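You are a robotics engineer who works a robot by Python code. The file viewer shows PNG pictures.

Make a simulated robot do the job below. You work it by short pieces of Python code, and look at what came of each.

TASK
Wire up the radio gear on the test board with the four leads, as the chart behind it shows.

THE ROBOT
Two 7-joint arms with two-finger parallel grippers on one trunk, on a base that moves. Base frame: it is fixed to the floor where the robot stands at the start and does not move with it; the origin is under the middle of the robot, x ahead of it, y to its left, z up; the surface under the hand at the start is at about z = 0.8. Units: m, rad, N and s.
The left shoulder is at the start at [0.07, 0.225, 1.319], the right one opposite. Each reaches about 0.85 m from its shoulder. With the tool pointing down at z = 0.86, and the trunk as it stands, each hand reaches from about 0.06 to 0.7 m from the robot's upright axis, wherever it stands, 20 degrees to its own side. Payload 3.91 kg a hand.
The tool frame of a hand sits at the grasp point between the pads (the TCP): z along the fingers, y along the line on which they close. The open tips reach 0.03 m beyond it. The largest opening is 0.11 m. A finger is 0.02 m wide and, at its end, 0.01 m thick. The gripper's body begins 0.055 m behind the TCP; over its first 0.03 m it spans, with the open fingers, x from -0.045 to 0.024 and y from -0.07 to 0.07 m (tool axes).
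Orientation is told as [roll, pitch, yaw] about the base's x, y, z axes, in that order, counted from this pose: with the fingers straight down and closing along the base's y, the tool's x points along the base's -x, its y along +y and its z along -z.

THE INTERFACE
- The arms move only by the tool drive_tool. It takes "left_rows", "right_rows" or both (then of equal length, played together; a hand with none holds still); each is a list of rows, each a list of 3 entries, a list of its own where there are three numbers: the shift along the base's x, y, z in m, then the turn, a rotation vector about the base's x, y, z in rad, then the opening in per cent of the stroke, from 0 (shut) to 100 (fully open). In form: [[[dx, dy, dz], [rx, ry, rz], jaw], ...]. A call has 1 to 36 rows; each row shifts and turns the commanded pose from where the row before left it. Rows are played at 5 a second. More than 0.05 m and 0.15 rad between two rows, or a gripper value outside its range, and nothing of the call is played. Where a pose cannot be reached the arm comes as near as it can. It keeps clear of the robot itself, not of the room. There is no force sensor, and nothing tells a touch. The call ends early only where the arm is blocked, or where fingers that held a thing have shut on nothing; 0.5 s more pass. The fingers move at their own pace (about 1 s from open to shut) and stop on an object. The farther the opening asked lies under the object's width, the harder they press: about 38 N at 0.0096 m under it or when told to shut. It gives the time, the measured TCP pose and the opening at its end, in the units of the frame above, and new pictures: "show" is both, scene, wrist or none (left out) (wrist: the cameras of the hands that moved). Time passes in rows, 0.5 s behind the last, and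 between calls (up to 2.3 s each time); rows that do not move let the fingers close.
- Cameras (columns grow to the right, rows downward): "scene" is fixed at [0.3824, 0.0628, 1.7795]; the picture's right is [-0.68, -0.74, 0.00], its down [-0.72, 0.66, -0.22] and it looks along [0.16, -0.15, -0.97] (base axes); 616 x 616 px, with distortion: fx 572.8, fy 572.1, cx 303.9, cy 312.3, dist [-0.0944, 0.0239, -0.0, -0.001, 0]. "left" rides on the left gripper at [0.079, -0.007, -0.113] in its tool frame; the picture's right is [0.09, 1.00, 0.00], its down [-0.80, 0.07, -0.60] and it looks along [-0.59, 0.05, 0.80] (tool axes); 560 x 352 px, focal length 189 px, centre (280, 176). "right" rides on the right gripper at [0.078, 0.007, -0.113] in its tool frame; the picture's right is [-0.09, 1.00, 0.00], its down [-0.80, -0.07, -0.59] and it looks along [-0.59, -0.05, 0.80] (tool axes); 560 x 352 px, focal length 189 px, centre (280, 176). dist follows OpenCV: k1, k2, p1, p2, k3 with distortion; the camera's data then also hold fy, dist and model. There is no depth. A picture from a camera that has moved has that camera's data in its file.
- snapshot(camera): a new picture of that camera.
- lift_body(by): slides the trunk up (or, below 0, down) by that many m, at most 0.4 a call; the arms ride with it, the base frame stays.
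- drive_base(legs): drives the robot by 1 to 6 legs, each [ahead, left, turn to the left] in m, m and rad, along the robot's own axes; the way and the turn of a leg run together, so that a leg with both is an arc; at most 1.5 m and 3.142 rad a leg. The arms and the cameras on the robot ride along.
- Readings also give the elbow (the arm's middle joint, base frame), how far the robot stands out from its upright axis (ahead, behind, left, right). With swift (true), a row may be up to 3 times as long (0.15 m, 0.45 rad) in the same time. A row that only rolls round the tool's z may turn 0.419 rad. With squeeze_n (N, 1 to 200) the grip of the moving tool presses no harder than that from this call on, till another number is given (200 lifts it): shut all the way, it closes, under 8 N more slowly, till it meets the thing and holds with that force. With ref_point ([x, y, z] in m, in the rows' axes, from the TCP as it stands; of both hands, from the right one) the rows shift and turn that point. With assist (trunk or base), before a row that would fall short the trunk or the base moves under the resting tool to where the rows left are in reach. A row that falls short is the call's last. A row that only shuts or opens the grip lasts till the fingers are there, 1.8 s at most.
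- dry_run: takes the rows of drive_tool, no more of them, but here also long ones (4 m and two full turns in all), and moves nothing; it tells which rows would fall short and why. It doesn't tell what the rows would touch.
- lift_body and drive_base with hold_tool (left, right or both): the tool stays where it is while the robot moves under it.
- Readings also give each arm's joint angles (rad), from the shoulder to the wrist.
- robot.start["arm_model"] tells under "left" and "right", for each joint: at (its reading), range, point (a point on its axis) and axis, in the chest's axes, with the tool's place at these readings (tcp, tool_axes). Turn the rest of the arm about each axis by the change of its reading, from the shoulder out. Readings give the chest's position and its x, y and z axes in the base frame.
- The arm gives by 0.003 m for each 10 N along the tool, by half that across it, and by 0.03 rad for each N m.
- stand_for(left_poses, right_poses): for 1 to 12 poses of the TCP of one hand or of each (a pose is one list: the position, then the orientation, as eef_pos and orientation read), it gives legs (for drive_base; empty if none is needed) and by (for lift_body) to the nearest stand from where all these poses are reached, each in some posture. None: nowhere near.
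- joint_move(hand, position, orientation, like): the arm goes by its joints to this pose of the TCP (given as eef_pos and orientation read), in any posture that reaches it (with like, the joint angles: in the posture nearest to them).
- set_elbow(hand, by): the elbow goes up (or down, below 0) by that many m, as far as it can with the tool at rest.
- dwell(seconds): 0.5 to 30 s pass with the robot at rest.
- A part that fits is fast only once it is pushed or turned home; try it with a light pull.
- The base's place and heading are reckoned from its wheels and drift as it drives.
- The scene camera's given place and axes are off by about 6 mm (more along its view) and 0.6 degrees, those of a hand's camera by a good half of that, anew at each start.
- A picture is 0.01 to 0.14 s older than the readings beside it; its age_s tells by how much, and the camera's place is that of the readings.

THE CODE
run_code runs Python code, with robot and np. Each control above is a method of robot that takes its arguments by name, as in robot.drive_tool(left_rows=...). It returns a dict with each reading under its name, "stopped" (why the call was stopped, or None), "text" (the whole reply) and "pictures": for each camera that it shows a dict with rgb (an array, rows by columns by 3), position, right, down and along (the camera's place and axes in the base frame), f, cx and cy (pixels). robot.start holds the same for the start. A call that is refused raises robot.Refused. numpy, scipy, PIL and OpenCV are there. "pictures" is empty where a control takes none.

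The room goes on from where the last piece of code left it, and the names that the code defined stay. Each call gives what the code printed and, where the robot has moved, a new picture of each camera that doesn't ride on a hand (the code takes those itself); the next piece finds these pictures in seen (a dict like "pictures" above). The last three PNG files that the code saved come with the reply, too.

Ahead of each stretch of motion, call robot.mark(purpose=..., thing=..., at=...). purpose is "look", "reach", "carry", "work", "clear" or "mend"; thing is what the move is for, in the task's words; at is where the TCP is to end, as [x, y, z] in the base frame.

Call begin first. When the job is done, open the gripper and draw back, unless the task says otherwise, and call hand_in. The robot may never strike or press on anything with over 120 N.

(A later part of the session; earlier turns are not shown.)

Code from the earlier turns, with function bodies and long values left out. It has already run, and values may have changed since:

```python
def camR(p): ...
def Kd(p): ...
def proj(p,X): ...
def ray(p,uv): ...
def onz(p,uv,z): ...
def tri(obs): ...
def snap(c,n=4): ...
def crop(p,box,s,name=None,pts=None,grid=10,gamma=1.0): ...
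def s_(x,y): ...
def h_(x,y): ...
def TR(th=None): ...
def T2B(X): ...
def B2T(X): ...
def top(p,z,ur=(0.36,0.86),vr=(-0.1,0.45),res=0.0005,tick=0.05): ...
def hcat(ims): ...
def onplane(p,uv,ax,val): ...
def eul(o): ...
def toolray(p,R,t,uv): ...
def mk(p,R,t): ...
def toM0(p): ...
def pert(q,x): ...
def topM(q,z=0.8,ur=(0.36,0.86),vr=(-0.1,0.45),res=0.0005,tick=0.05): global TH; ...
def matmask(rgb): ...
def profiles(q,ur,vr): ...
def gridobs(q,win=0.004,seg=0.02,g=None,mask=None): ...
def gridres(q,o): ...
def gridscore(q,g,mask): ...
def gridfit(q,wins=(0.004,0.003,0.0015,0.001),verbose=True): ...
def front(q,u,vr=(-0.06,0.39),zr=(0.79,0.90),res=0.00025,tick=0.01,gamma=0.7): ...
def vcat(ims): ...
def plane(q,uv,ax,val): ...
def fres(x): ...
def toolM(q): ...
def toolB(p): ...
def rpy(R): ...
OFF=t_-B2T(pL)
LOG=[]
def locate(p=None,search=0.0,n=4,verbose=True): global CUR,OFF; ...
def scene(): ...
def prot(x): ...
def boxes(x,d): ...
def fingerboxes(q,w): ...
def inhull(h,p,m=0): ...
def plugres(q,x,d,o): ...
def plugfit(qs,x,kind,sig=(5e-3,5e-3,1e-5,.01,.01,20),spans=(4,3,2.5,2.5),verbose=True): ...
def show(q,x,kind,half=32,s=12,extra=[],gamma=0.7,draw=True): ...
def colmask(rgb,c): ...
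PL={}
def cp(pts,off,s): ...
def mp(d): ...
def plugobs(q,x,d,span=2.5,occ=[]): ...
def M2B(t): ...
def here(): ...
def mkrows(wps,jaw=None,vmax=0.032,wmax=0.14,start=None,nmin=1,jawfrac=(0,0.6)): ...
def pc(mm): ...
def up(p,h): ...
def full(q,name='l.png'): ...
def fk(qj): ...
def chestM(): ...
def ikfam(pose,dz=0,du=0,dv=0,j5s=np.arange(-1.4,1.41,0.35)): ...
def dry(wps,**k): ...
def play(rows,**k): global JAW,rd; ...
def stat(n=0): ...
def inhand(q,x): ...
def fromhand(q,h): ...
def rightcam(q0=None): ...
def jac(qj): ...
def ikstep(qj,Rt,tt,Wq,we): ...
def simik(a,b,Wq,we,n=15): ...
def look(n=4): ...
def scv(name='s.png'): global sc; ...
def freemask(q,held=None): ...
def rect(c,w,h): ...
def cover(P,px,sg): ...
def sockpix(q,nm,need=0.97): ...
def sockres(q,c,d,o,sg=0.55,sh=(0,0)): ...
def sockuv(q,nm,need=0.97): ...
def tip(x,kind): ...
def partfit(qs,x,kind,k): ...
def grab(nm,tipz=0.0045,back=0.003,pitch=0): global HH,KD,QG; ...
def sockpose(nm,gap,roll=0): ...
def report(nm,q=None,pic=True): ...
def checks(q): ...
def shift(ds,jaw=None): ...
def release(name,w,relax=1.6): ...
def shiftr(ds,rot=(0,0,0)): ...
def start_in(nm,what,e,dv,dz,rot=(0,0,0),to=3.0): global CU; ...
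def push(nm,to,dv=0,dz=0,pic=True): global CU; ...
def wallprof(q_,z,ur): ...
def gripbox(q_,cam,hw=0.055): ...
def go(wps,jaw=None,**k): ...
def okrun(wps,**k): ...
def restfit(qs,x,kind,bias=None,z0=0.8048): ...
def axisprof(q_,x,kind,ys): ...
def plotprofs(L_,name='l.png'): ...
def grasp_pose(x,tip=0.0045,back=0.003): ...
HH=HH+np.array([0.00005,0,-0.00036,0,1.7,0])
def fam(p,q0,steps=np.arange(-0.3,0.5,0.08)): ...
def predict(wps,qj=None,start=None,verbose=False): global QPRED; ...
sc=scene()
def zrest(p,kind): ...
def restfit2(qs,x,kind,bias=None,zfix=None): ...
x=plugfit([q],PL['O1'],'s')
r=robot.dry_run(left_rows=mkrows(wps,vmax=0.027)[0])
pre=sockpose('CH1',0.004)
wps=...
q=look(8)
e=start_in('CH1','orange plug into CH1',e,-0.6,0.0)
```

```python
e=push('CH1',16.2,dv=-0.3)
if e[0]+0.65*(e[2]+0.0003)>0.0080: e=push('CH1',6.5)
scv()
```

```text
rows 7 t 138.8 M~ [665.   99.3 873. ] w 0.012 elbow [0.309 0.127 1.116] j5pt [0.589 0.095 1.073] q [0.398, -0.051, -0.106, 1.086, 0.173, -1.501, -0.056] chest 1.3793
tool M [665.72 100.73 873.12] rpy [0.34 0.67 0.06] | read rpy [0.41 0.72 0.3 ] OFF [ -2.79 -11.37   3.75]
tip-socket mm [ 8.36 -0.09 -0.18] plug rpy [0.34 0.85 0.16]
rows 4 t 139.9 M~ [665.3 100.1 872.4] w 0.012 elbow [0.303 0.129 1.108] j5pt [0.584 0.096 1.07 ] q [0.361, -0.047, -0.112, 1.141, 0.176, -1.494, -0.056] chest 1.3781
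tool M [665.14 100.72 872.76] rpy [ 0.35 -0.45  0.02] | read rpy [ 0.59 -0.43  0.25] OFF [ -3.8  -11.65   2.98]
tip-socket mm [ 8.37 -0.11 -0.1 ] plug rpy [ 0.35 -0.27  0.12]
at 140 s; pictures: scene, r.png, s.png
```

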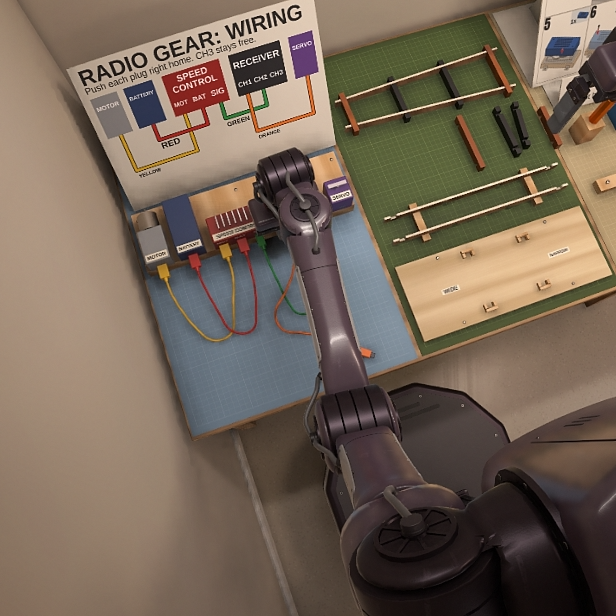

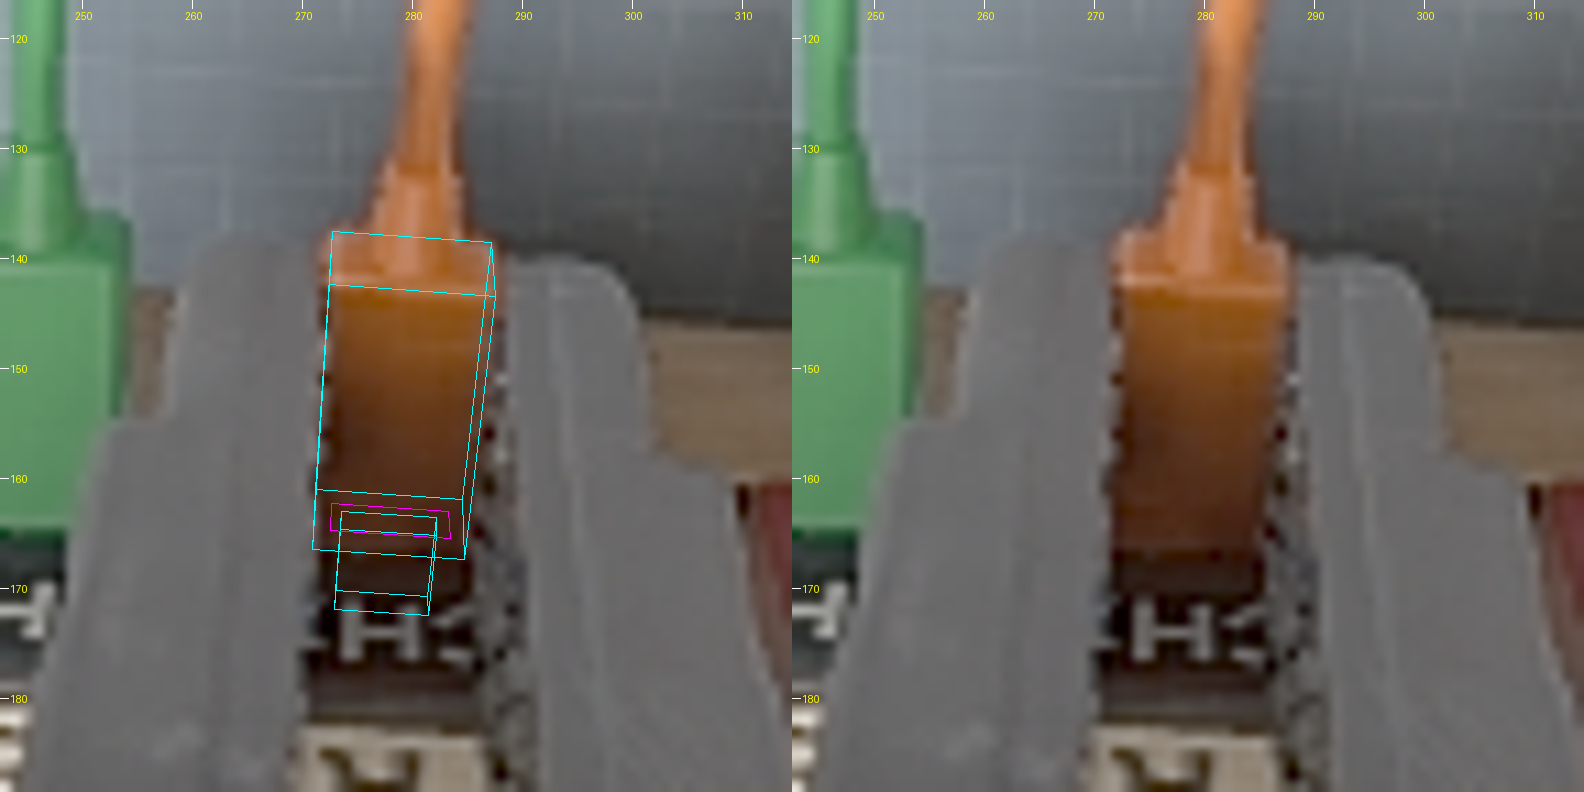

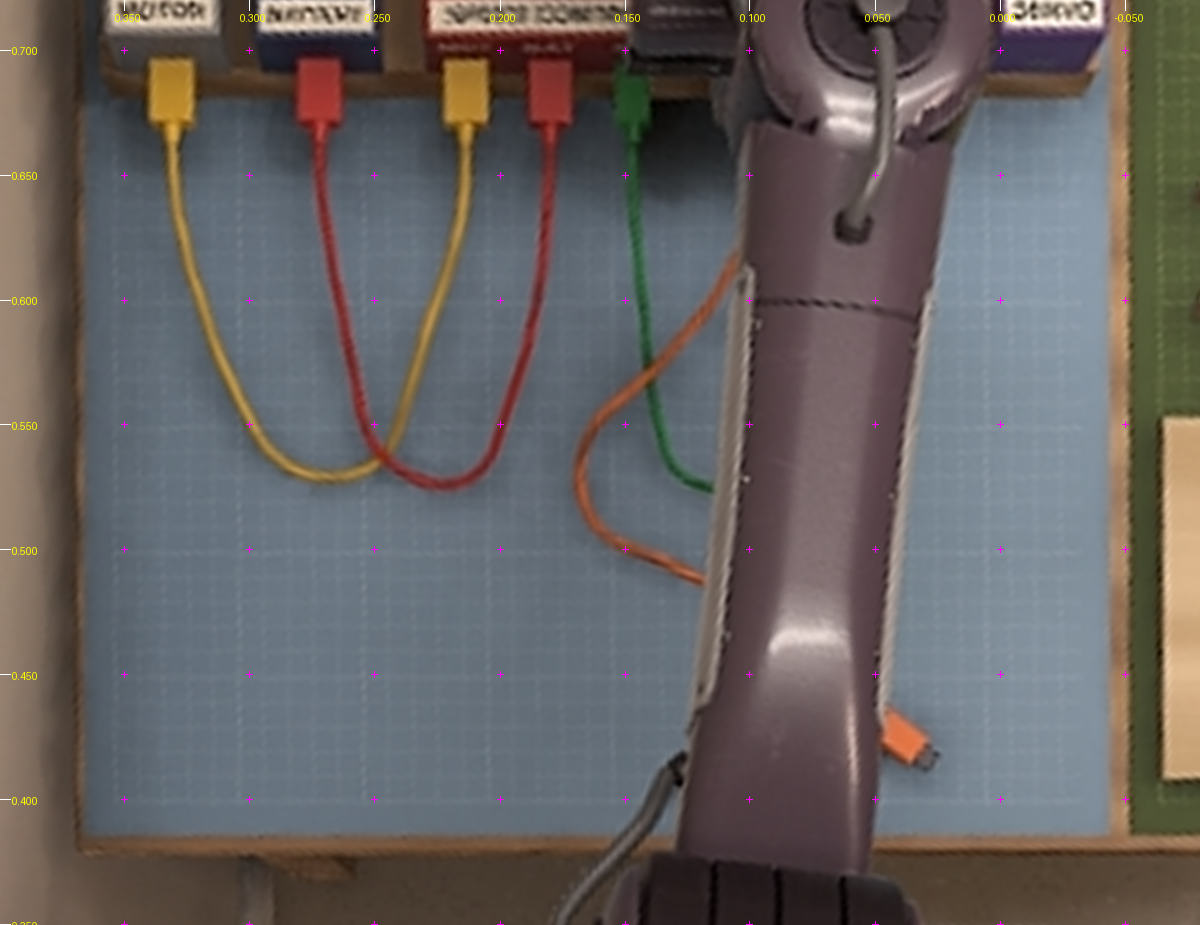

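```python
x=plugfit([sc],[0.4275,0.0425,0.8048,0,0,-127],'s',sig=(2e-3,2e-3,1e-5,.01,.01,5))
hcat([show(sc,x,'s',half=20,s=18),show(sc,x,'s',half=20,s=18,draw=False)]).save('r.png')
x=np.array([0.4275,0.0425,0.8048,0,0,-127.]);PL['O2']=x
g=grasp_pose(x);hv=up(g,0.017);print(g)
h=here()
wps=[up(h,0.012),h+[-0.012,-0.001,0.017,0,0,-3],[0.58,0.08,0.878,0,0,-50],[0.47,0.053,0.858,0,0,-108],hv]
print(predict(wps,verbose=True));qh=QPRED.copy()
r=robot.dry_run(left_rows=mkrows(wps)[0]);print(r['text'],len(mkrows(wps)[0]))
pre=sockpose('SERVO',0.004)
w2=[g+[0.003,-0.003,0.018,0,0,5],[0.48,0.005,0.862,0,-2,-80],[0.56,-0.015,0.872,0,-2,-30],pre+[-0.02,-0.002,0.002,0,0,-3],pre]
print(predict(w2,qj=qh,start=g,verbose=True))
```

```text
plug [426.73  41.65 804.8 ] [   0.      0.   -128.63] n 26 rms 0.23 mean -0.08
[   0.4293    0.0449    0.8345    0.        0.     -127.    ]
[[   0.67    0.1     0.87   -0.45    0.02    0.38   -0.05   -0.11    1.11    0.17   -1.49   -0.06    0.31    0.13    0.1 ]
 [   0.65    0.1     0.89   -0.45   -2.78    0.33   -0.04   -0.12    1.22    0.16   -1.55   -0.08    0.29    0.13    0.1 ]
 [   0.63    0.1     0.89   -0.41  -11.28    0.26   -0.03   -0.13    1.31    0.1    -1.57   -0.17    0.28    0.13    0.1 ]
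 [   0.62    0.09    0.89   -0.32  -19.78    0.22   -0.02   -0.13    1.37    0.03   -1.58   -0.25    0.26    0.14    0.1 ]
 [   0.61    0.09    0.88   -0.2   -28.28    0.18   -0.02   -0.12    1.4    -0.04   -1.58   -0.33    0.25    0.14    0.1 ]
 [   0.6     0.09    0.88   -0.09  -36.78    0.15   -0.02   -0.12    1.43   -0.11   -1.58   -0.41    0.24    0.14    0.1 ]
 [   0.59    0.08    0.88   -0.01  -45.27    0.12   -0.02   -0.12    1.46   -0.18   -1.58   -0.5     0.23    0.14    0.1 ]
 [   0.57    0.08    0.88    0.    -53.77    0.08   -0.01   -0.12    1.5    -0.24   -1.58   -0.57    0.22    0.14    0.11]
 [   0.56    0.07    0.87    0.    -62.27    0.03   -0.01   -0.12    1.54   -0.31   -1.58   -0.65    0.21    0.14    0.11]
 [   0.54    0.07    0.87    0.    -70.77   -0.01    0.     -0.13    1.58   -0.38   -1.57   -0.73    0.19    0.14    0.11]
 [   0.53    0.07    0.87    0.    -79.27   -0.05    0.01   -0.14    1.62   -0.45   -1.56   -0.8     0.18    0.15    0.11]
 [   0.51    0.06    0.87    0.    -87.77   -0.09    0.02   -0.14    1.65   -0.52   -1.55   -0.87    0.17    0.15    0.11]
 [   0.49    0.06    0.86    0.    -96.27   -0.13    0.04   -0.16    1.69   -0.58   -1.54   -0.94    0.16    0.15    0.11]
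 [   0.48    0.05    0.86    0.   -104.77   -0.17    0.06   -0.17    1.72   -0.65   -1.53   -1.01    0.15    0.16    0.11]
 [   0.46    0.05    0.86    0.   -113.27   -0.21    0.08   -0.19    1.74   -0.71   -1.51   -1.07    0.14    0.17    0.11]
 [   0.44    0.05    0.85    0.   -121.77   -0.24    0.12   -0.22    1.77   -0.77   -1.49   -1.12    0.13    0.18    0.11]
 [   0.43    0.04    0.85    0.   -127.     -0.26    0.14   -0.24    1.79   -0.8    -1.47   -1.15    0.12    0.18    0.11]]
pred [-0.26  0.14 -0.24  1.79 -0.8  -1.47 -1.15] j2 min -0.051 elbow vmax 0.183 j5pt vmax 0.110 |j5| max 0.80 j6 min -1.58 max dq 0.07
True
every row is in reach 19
[[   0.43    0.04    0.83    0.   -127.     -0.23    0.19   -0.3     1.74   -0.76   -1.41   -1.13    0.13    0.2     0.11]
 [   0.43    0.04    0.85   -0.   -121.3    -0.26    0.13   -0.25    1.79   -0.75   -1.48   -1.09    0.12    0.18    0.11]
 [   0.44    0.03    0.86   -0.24 -112.87   -0.24    0.11   -0.26    1.78   -0.68   -1.5    -1.01    0.12    0.17    0.1 ]
 [   0.45    0.03    0.86   -0.76 -104.45   -0.23    0.08   -0.27    1.77   -0.61   -1.51   -0.93    0.13    0.16    0.09]
 [   0.46    0.02    0.86   -1.35  -96.04   -0.2     0.06   -0.28    1.74   -0.54   -1.52   -0.85    0.14    0.16    0.08]
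 [   0.47    0.01    0.86   -1.83  -87.63   -0.17    0.05   -0.3     1.72   -0.46   -1.52   -0.76    0.14    0.15    0.07]
 [   0.48    0.      0.86   -2.    -79.2    -0.15    0.04   -0.32    1.69   -0.39   -1.52   -0.68    0.15    0.15    0.06]
 [   0.49   -0.      0.86   -2.    -70.76   -0.11    0.03   -0.34    1.67   -0.31   -1.53   -0.59    0.16    0.15    0.05]
 [   0.5    -0.      0.87   -2.    -62.33   -0.08    0.02   -0.36    1.64   -0.24   -1.53   -0.49    0.17    0.14    0.04]
 [   0.52   -0.01    0.87   -2.    -53.9    -0.04    0.     -0.38    1.6    -0.16   -1.53   -0.41    0.18    0.14    0.03]
 [   0.53   -0.01    0.87   -2.    -45.47   -0.     -0.01   -0.39    1.56   -0.09   -1.53   -0.32    0.2     0.13    0.03]
 [   0.55   -0.01    0.87   -2.    -37.04    0.04   -0.03   -0.4     1.52   -0.02   -1.53   -0.23    0.21    0.13    0.02]
 [   0.56   -0.01    0.87   -1.98  -28.61    0.09   -0.04   -0.4     1.46    0.05   -1.53   -0.15    0.22    0.12    0.01]
 [   0.58   -0.01    0.87   -1.5   -20.19    0.15   -0.07   -0.39    1.39    0.11   -1.53   -0.07    0.24    0.12    0.01]
 [   0.6    -0.01    0.87   -0.73  -11.8     0.23   -0.08   -0.34    1.3    -0.09   -1.53    0.23    0.26    0.12    0.02]
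 [   0.63   -0.01    0.87   -0.19   -3.44    0.36   -0.08   -0.28    1.14   -0.4    -1.5     0.63    0.3     0.12    0.04]
 [   0.65   -0.01    0.87   -0.19   -0.1     0.45   -0.08   -0.27    1.02   -0.46   -1.45    0.73    0.33    0.12    0.04]]
pred [ 0.45 -0.08 -0.27  1.02 -0.46 -1.45  0.73] j2 min -0.075 elbow vmax 0.197 j5pt vmax 0.111 |j5| max 0.77 j6 min -1.53 max dq 0.15
True
at 140 s; pictures: scene, r.png
```

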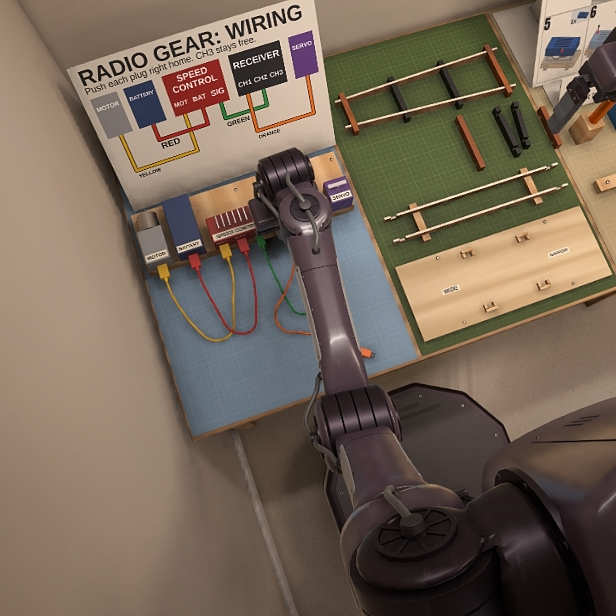

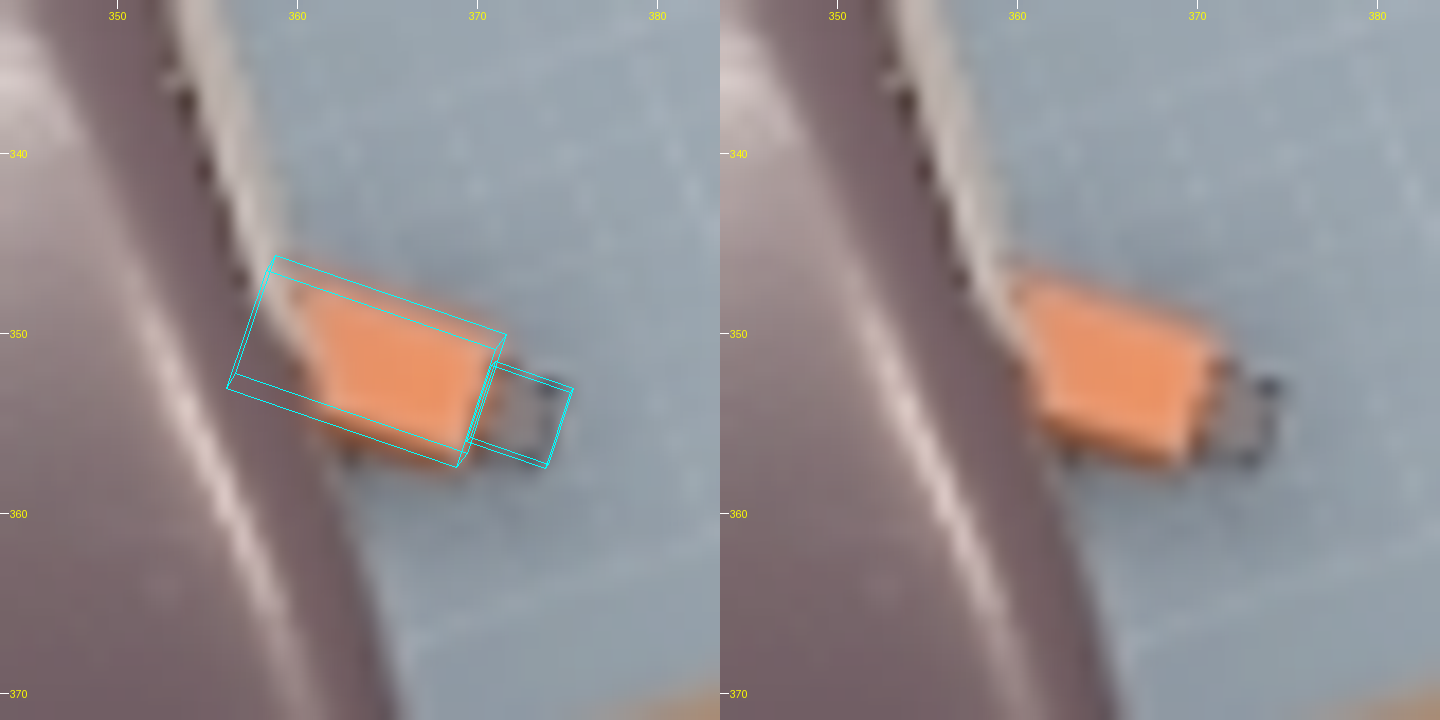

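```python
x=np.array([0.4267,0.0422,0.8048,0,0,-128.5]);PL['O2']=x
g=grasp_pose(x);hv=up(g,0.017)
wps=[up(h,0.012),h+[-0.012,0,0.018,0,0,-2],[0.58,0.08,0.879,0,0,-50],[0.47,0.053,0.858,0,0,-109],hv]
okrun(wps)
h=release('orange plug in CH1',16,relax=1.8)
robot.mark(purpose='reach',thing='orange lead, plug for SERVO',at=M2B(g))
go(wps,jaw=pc(22),jawfrac=(0.25,0.35))
q=look(8);full(q)
x=plugfit([q],PL['O2'],'s')
hcat([show(q,x,'s',half=30,s=13),show(q,x,'s',half=30,s=13,draw=False)]).save('r.png')
```

```text
pred [-0.26  0.14 -0.24  1.79 -0.81 -1.47 -1.17] j2 min -0.051 elbow vmax 0.183 j5pt vmax 0.110 |j5| max 0.81 j6 min -1.59 max dq 0.07
rows 2 t 140.9 M~ [663.3  99.3 872.6] w 0.0157 elbow [0.303 0.127 1.109] j5pt [0.584 0.095 1.07 ] q [0.365, -0.052, -0.103, 1.136, 0.173, -1.492, -0.059] chest 1.3784
pred [-0.26  0.14 -0.24  1.79 -0.81 -1.47 -1.17] j2 min -0.051 elbow vmax 0.182 j5pt vmax 0.110 |j5| max 0.81 j6 min -1.58 max dq 0.07
rows 19 t 145.2 M~ [427.7  43.7 850.3] w 0.0218 elbow [0.111 0.186 1.09 ] j5pt [0.383 0.108 1.05 ] q [-0.284, 0.155, -0.258, 1.813, -0.731, -1.468, -1.223] chest 1.378
tool M [429.8   46.79 851.38] rpy [  -0.09    0.27 -128.43] | read rpy [  -0.06    0.08 -128.2 ] OFF [-2.08 -8.25  3.69]
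plug [426.38  42.47 804.8 ] [  -0.      0.   -128.42] n 61 rms 0.23 mean 0.17
at 145 s; pictures: scene, l.png, r.png
```

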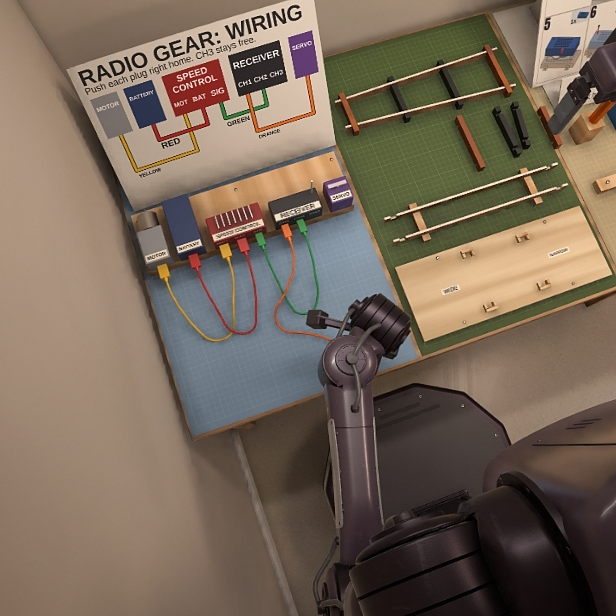

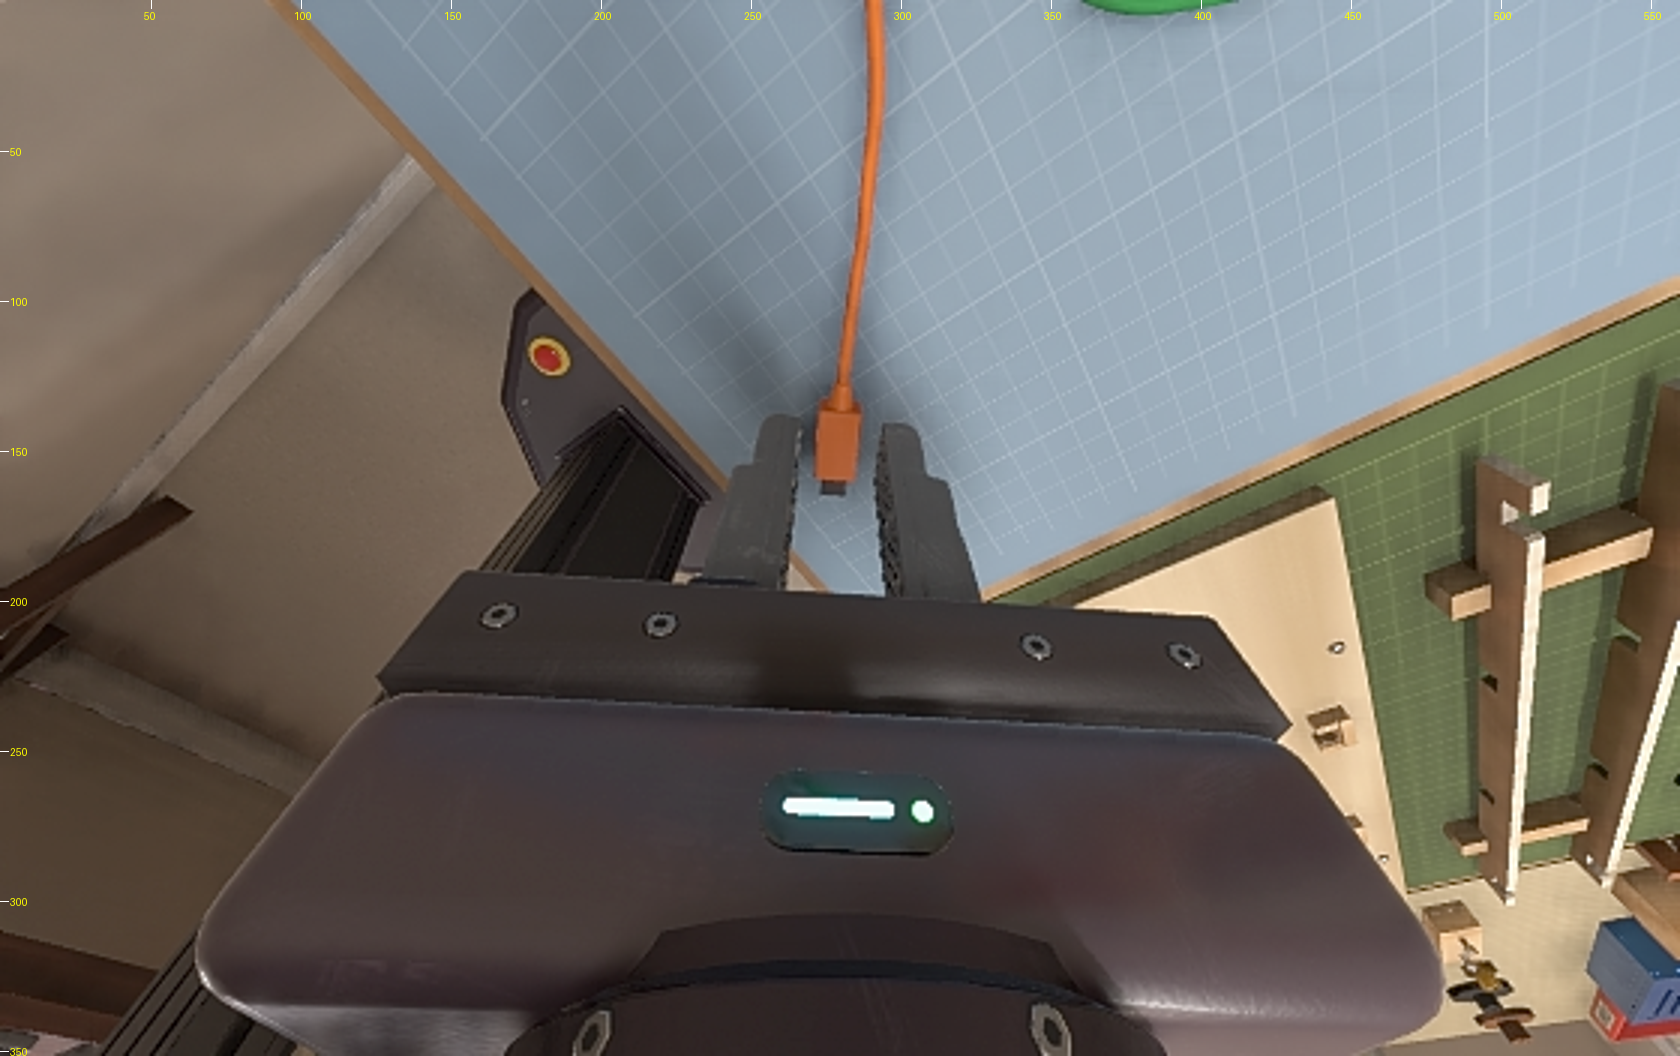

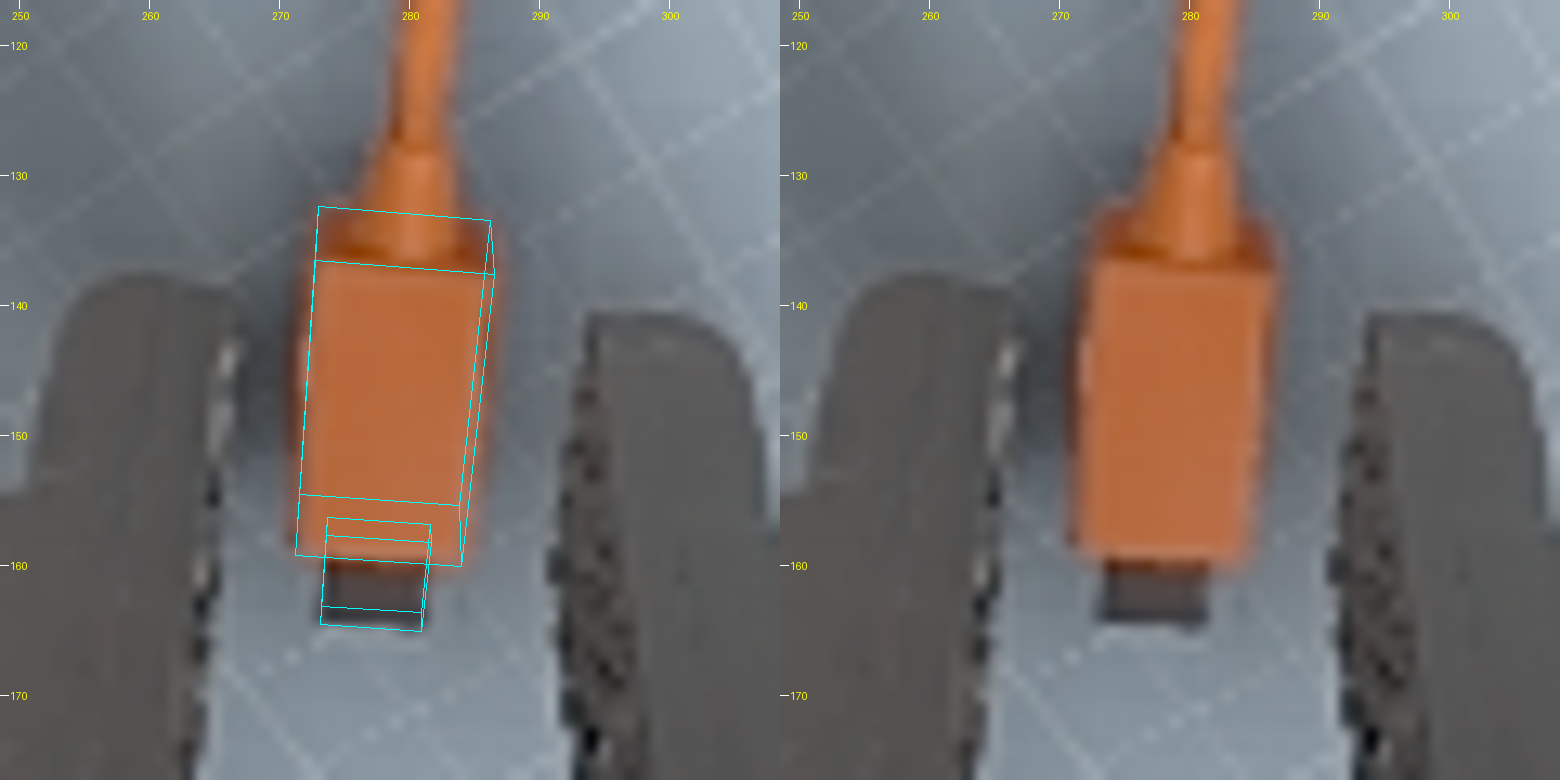

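```python
PL['O2']=x
okrun([grasp_pose(x)])
grab('O2')
h=here()
pre=sockpose('SERVO',0.004)
w2=[h+[0.002,-0.002,0.018,0,0,4],[0.48,0.005,0.862,0,-2,-80],[0.56,-0.015,0.872,0,-2,-30],pre+[-0.02,-0.002,0.002,0,0,-3],pre]
print(predict(w2,verbose=True))
r=robot.dry_run(left_rows=mkrows(w2,vmax=0.027)[0]);print(r['text'])
# antenna and servo horn positions from two earlier wrist views
qa_=[l for l in LOG if abs(l['tool'][1][1]-0.02774)<2e-5][0];qb_=[l for l in LOG if abs(l['tool'][1][1]-0.18215)<2e-5][0]
```

```text
pred [-0.24  0.19 -0.31  1.74 -0.7  -1.41 -1.21] j2 min 0.149 elbow vmax 0.198 j5pt vmax 0.109 |j5| max 0.73 j6 min -1.47 max dq 0.02
rows 4 t 146.8 M~ [425.7  46.4 835.1] w 0.012 elbow [0.119 0.2   1.092] j5pt [0.385 0.111 1.038] q [-0.264, 0.195, -0.305, 1.761, -0.703, -1.412, -1.201] chest 1.378
tool M [427.63  44.65 834.64] rpy [  -0.19   -0.12 -128.48] | read rpy [  -0.06   -0.25 -128.33] OFF [-2.25 -8.57  3.3 ]
expected in hand [  2.42   0.48 -29.85] [0.19 0.12 0.06]
plug [426.01  42.57 804.8 ] [  -0.19   -0.   -128.2 ] n 50 rms 0.12 mean 0.00
in hand [  2.57   0.12 -29.85] [0.   0.12 0.28] tip [ 22.32   0.22 -29.89]
[[   0.43    0.04    0.83   -0.12 -128.48   -0.24    0.18   -0.3     1.74   -0.7    -1.42   -1.21    0.12    0.2     0.11]
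 [   0.43    0.04    0.85   -0.13 -123.28   -0.27    0.13   -0.26    1.79   -0.69   -1.49   -1.18    0.12    0.18    0.1 ]
 [   0.44    0.04    0.86   -0.37 -114.72   -0.26    0.11   -0.27    1.79   -0.62   -1.51   -1.1     0.12    0.17    0.1 ]
 [   0.45    0.03    0.86   -0.83 -106.18   -0.24    0.08   -0.29    1.77   -0.55   -1.52   -1.01    0.13    0.17    0.09]
 [   0.46    0.02    0.86   -1.36  -97.64   -0.21    0.07   -0.3     1.75   -0.47   -1.52   -0.93    0.13    0.16    0.08]
 [   0.47    0.01    0.86   -1.8   -89.1    -0.18    0.05   -0.32    1.72   -0.4    -1.52   -0.84    0.14    0.16    0.07]
 [   0.48    0.01    0.86   -2.    -80.55   -0.15    0.04   -0.34    1.69   -0.32   -1.52   -0.75    0.15    0.15    0.06]
 [   0.49    0.      0.86   -2.    -71.99   -0.12    0.03   -0.36    1.67   -0.25   -1.53   -0.65    0.16    0.15    0.05]
 [   0.5    -0.      0.87   -2.    -63.44   -0.08    0.02   -0.38    1.64   -0.17   -1.53   -0.56    0.17    0.15    0.04]
 [   0.52   -0.01    0.87   -2.    -54.88   -0.05    0.     -0.39    1.6    -0.1    -1.53   -0.47    0.18    0.14    0.03]
 [   0.53   -0.01    0.87   -2.    -46.33   -0.     -0.01   -0.41    1.56   -0.02   -1.53   -0.38    0.19    0.14    0.02]
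 [   0.54   -0.01    0.87   -2.    -37.77    0.04   -0.03   -0.41    1.51    0.05   -1.53   -0.3     0.21    0.13    0.02]
 [   0.56   -0.01    0.87   -1.99  -29.21    0.09   -0.05   -0.41    1.46    0.12   -1.53   -0.21    0.22    0.12    0.01]
 [   0.58   -0.01    0.87   -1.52  -20.67    0.15   -0.07   -0.41    1.38    0.18   -1.53   -0.13    0.24    0.12    0.  ]
 [   0.6    -0.01    0.87   -0.71  -12.16    0.24   -0.08   -0.34    1.29   -0.16   -1.53    0.29    0.27    0.12    0.02]
 [   0.63   -0.01    0.87   -0.12   -3.68    0.37   -0.08   -0.28    1.12   -0.45   -1.49    0.67    0.3     0.12    0.04]
 [   0.65   -0.01    0.87   -0.12   -0.28    0.47   -0.08   -0.28    0.99   -0.49   -1.44    0.77    0.33    0.12    0.04]]
pred [ 0.47 -0.08 -0.28  0.99 -0.49 -1.44  0.77] j2 min -0.075 elbow vmax 0.196 j5pt vmax 0.108 |j5| max 0.71 j6 min -1.53 max dq 0.15
True
every row is in reach
at 147 s; pictures: scene, r.png
```

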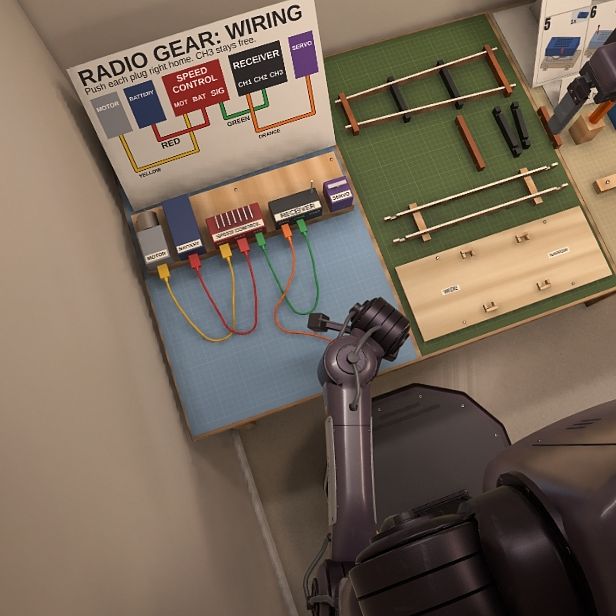

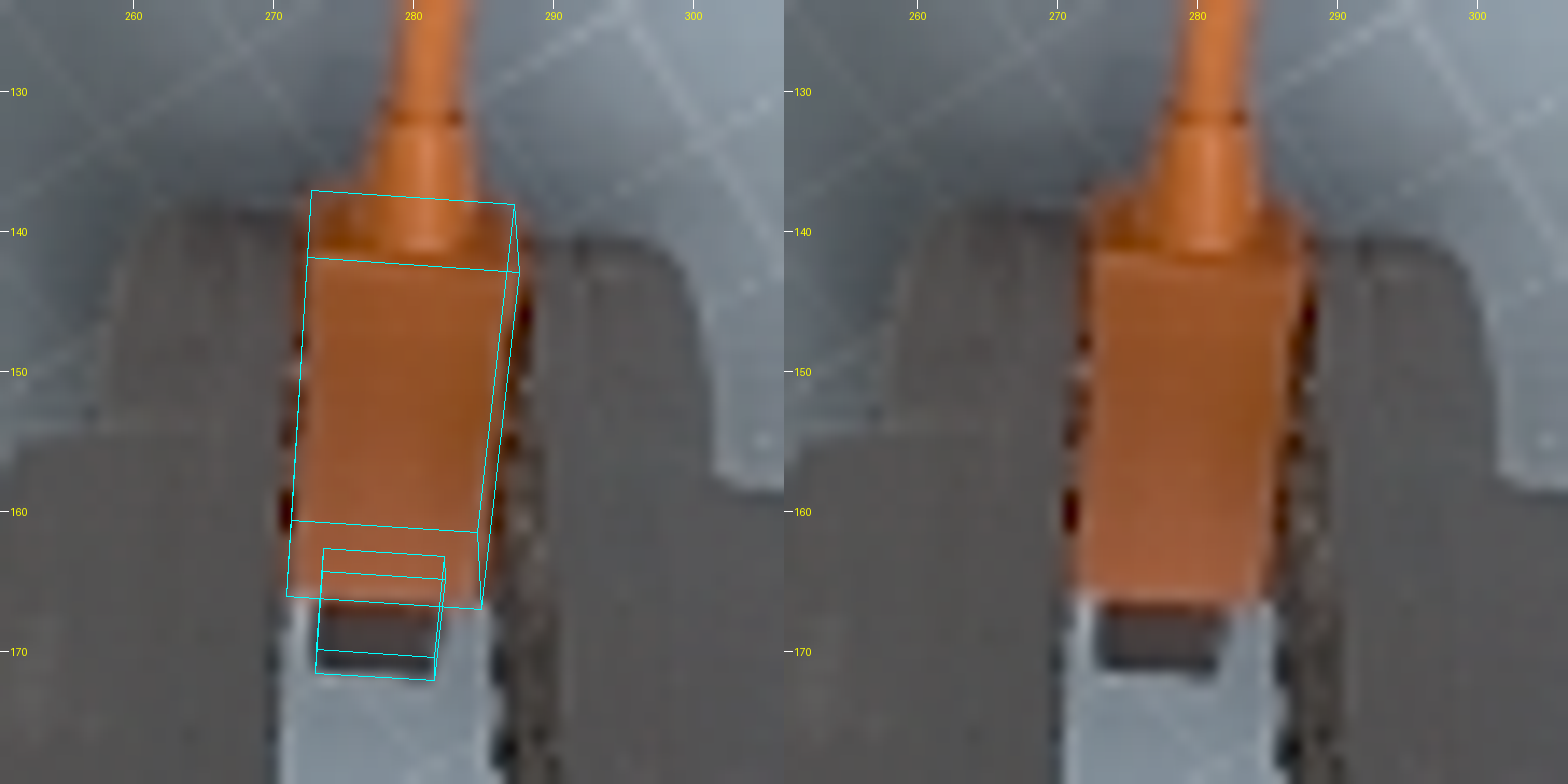

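```python
X,res=tri([(qa_,(499.5,264.5)),(qb_,(76.5,259))]);print('antenna top',X,res)
assert X[0]>0.716 or X[2]<0.92
HH[1]=0.0001;HH[5]=0.1
pre=sockpose('SERVO',0.004);pc_=pre+[0,0.0022,0,0,0,0]
w2=[h+[0.002,-0.002,0.018,0,0,4],[0.48,0.005,0.862,0,-2,-80],[0.56,-0.015,0.872,0,-2,-30],pc_+[-0.02,-0.002,0.002,0,0,-3],pc_]
okrun(w2,vmax=0.027)
robot.mark(purpose='carry',thing='orange plug to SERVO',at=M2B(pre))
go(w2,vmax=0.027)
OFF[1]=-0.0115
q=look(8);e=report('SERVO');full(q)
```

```text
antenna top [0.7161 0.038  0.9099] [array([0.3, 0.3]), array([ 0.1, -0.2])]
pred [ 0.46 -0.08 -0.28  1.   -0.47 -1.45  0.75] j2 min -0.075 elbow vmax 0.196 j5pt vmax 0.108 |j5| max 0.71 j6 min -1.53 max dq 0.15
pred [ 0.46 -0.08 -0.28  1.   -0.47 -1.45  0.75] j2 min -0.075 elbow vmax 0.196 j5pt vmax 0.108 |j5| max 0.71 j6 min -1.53 max dq 0.15
rows 19 t 151.1 M~ [653.7  -4.2 871.7] w 0.012 elbow [0.308 0.095 1.115] j5pt [0.574 0.001 1.07 ] q [0.387, -0.157, -0.305, 1.068, 0.276, -1.475, 0.059] chest 1.3776
tool M [652.17  -7.39 872.21] rpy [-0.06 -0.22 -0.28] | read rpy [ 0.2  -0.32 -0.04] OFF [ -3.96 -12.23   4.14]
tip-socket mm [-5.23 -0.45 -0.51] plug rpy [-0.06 -0.1  -0.18]
at 151 s; pictures: scene, r.png, l.png
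```

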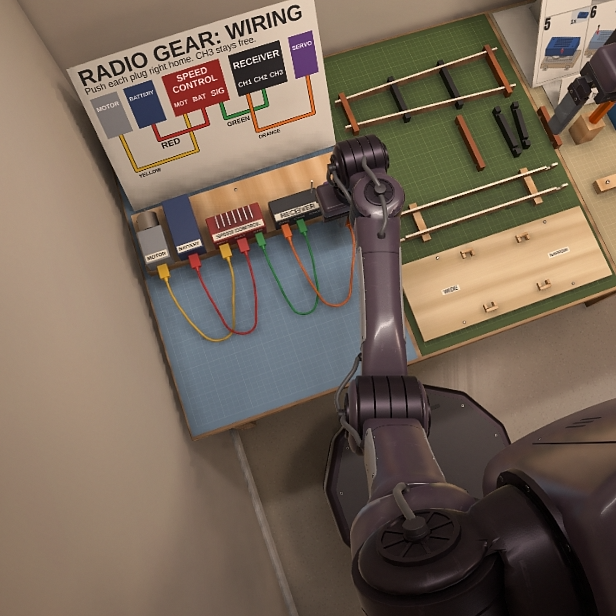

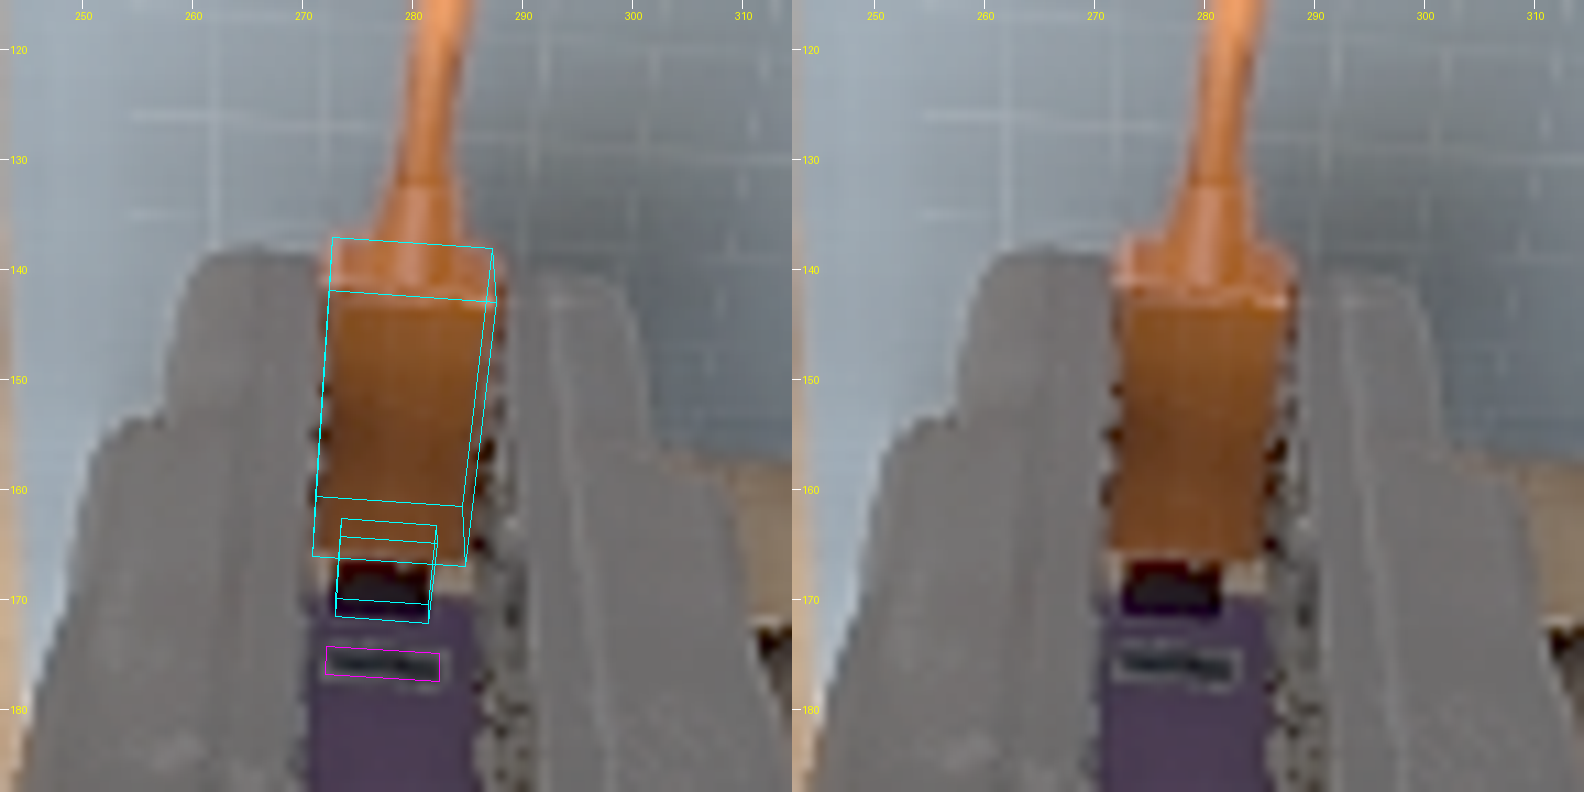

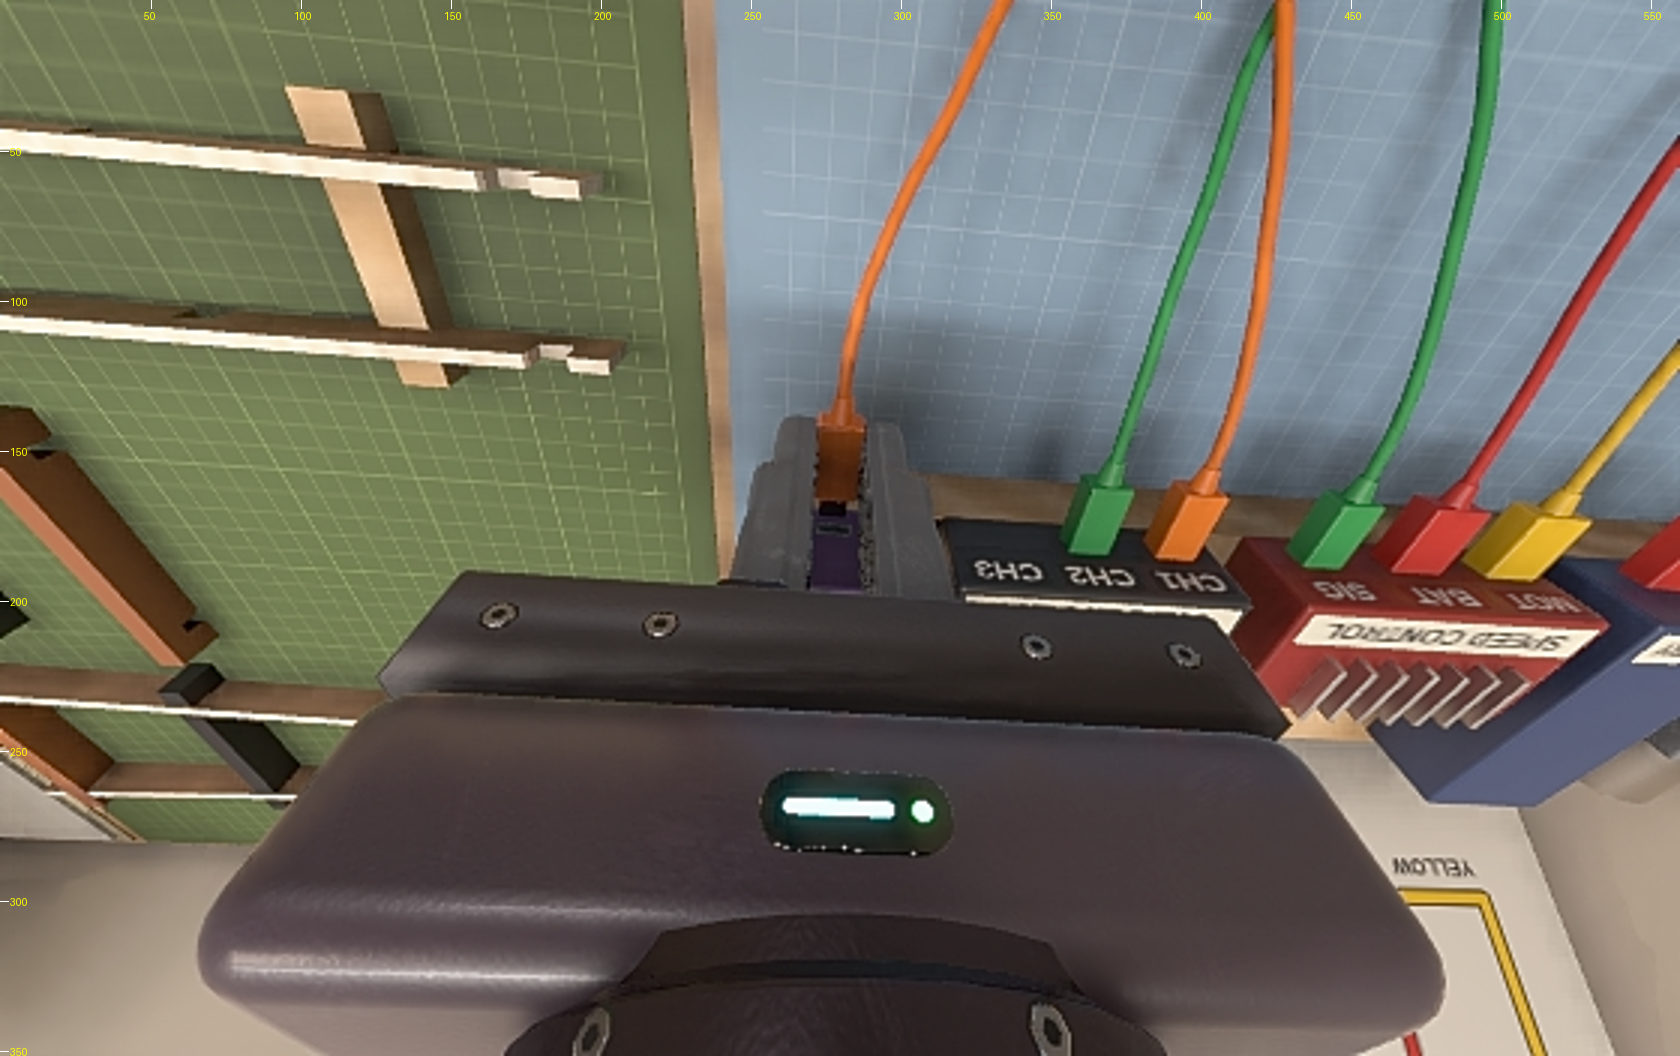

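```python
e=start_in('SERVO','orange plug into SERVO',e,0.5,0.4)
```

```text
rows 5 t 152.2 M~ [657.4  -7.9 872.3] w 0.012 elbow [0.314 0.09  1.12 ] j5pt [ 0.581 -0.002  1.073] q [0.417, -0.162, -0.293, 1.03, 0.269, -1.468, 0.058] chest 1.3776
tool M [659.19  -6.75 872.77] rpy [-0.07 -0.07 -0.32] | read rpy [ 0.04 -0.13 -0.13] OFF [ -3.4  -12.48   3.39]
tip-socket mm [ 1.72  0.18 -0.01] plug rpy [-0.07  0.05 -0.22]
at 152 s; pictures: scene, r.png
```

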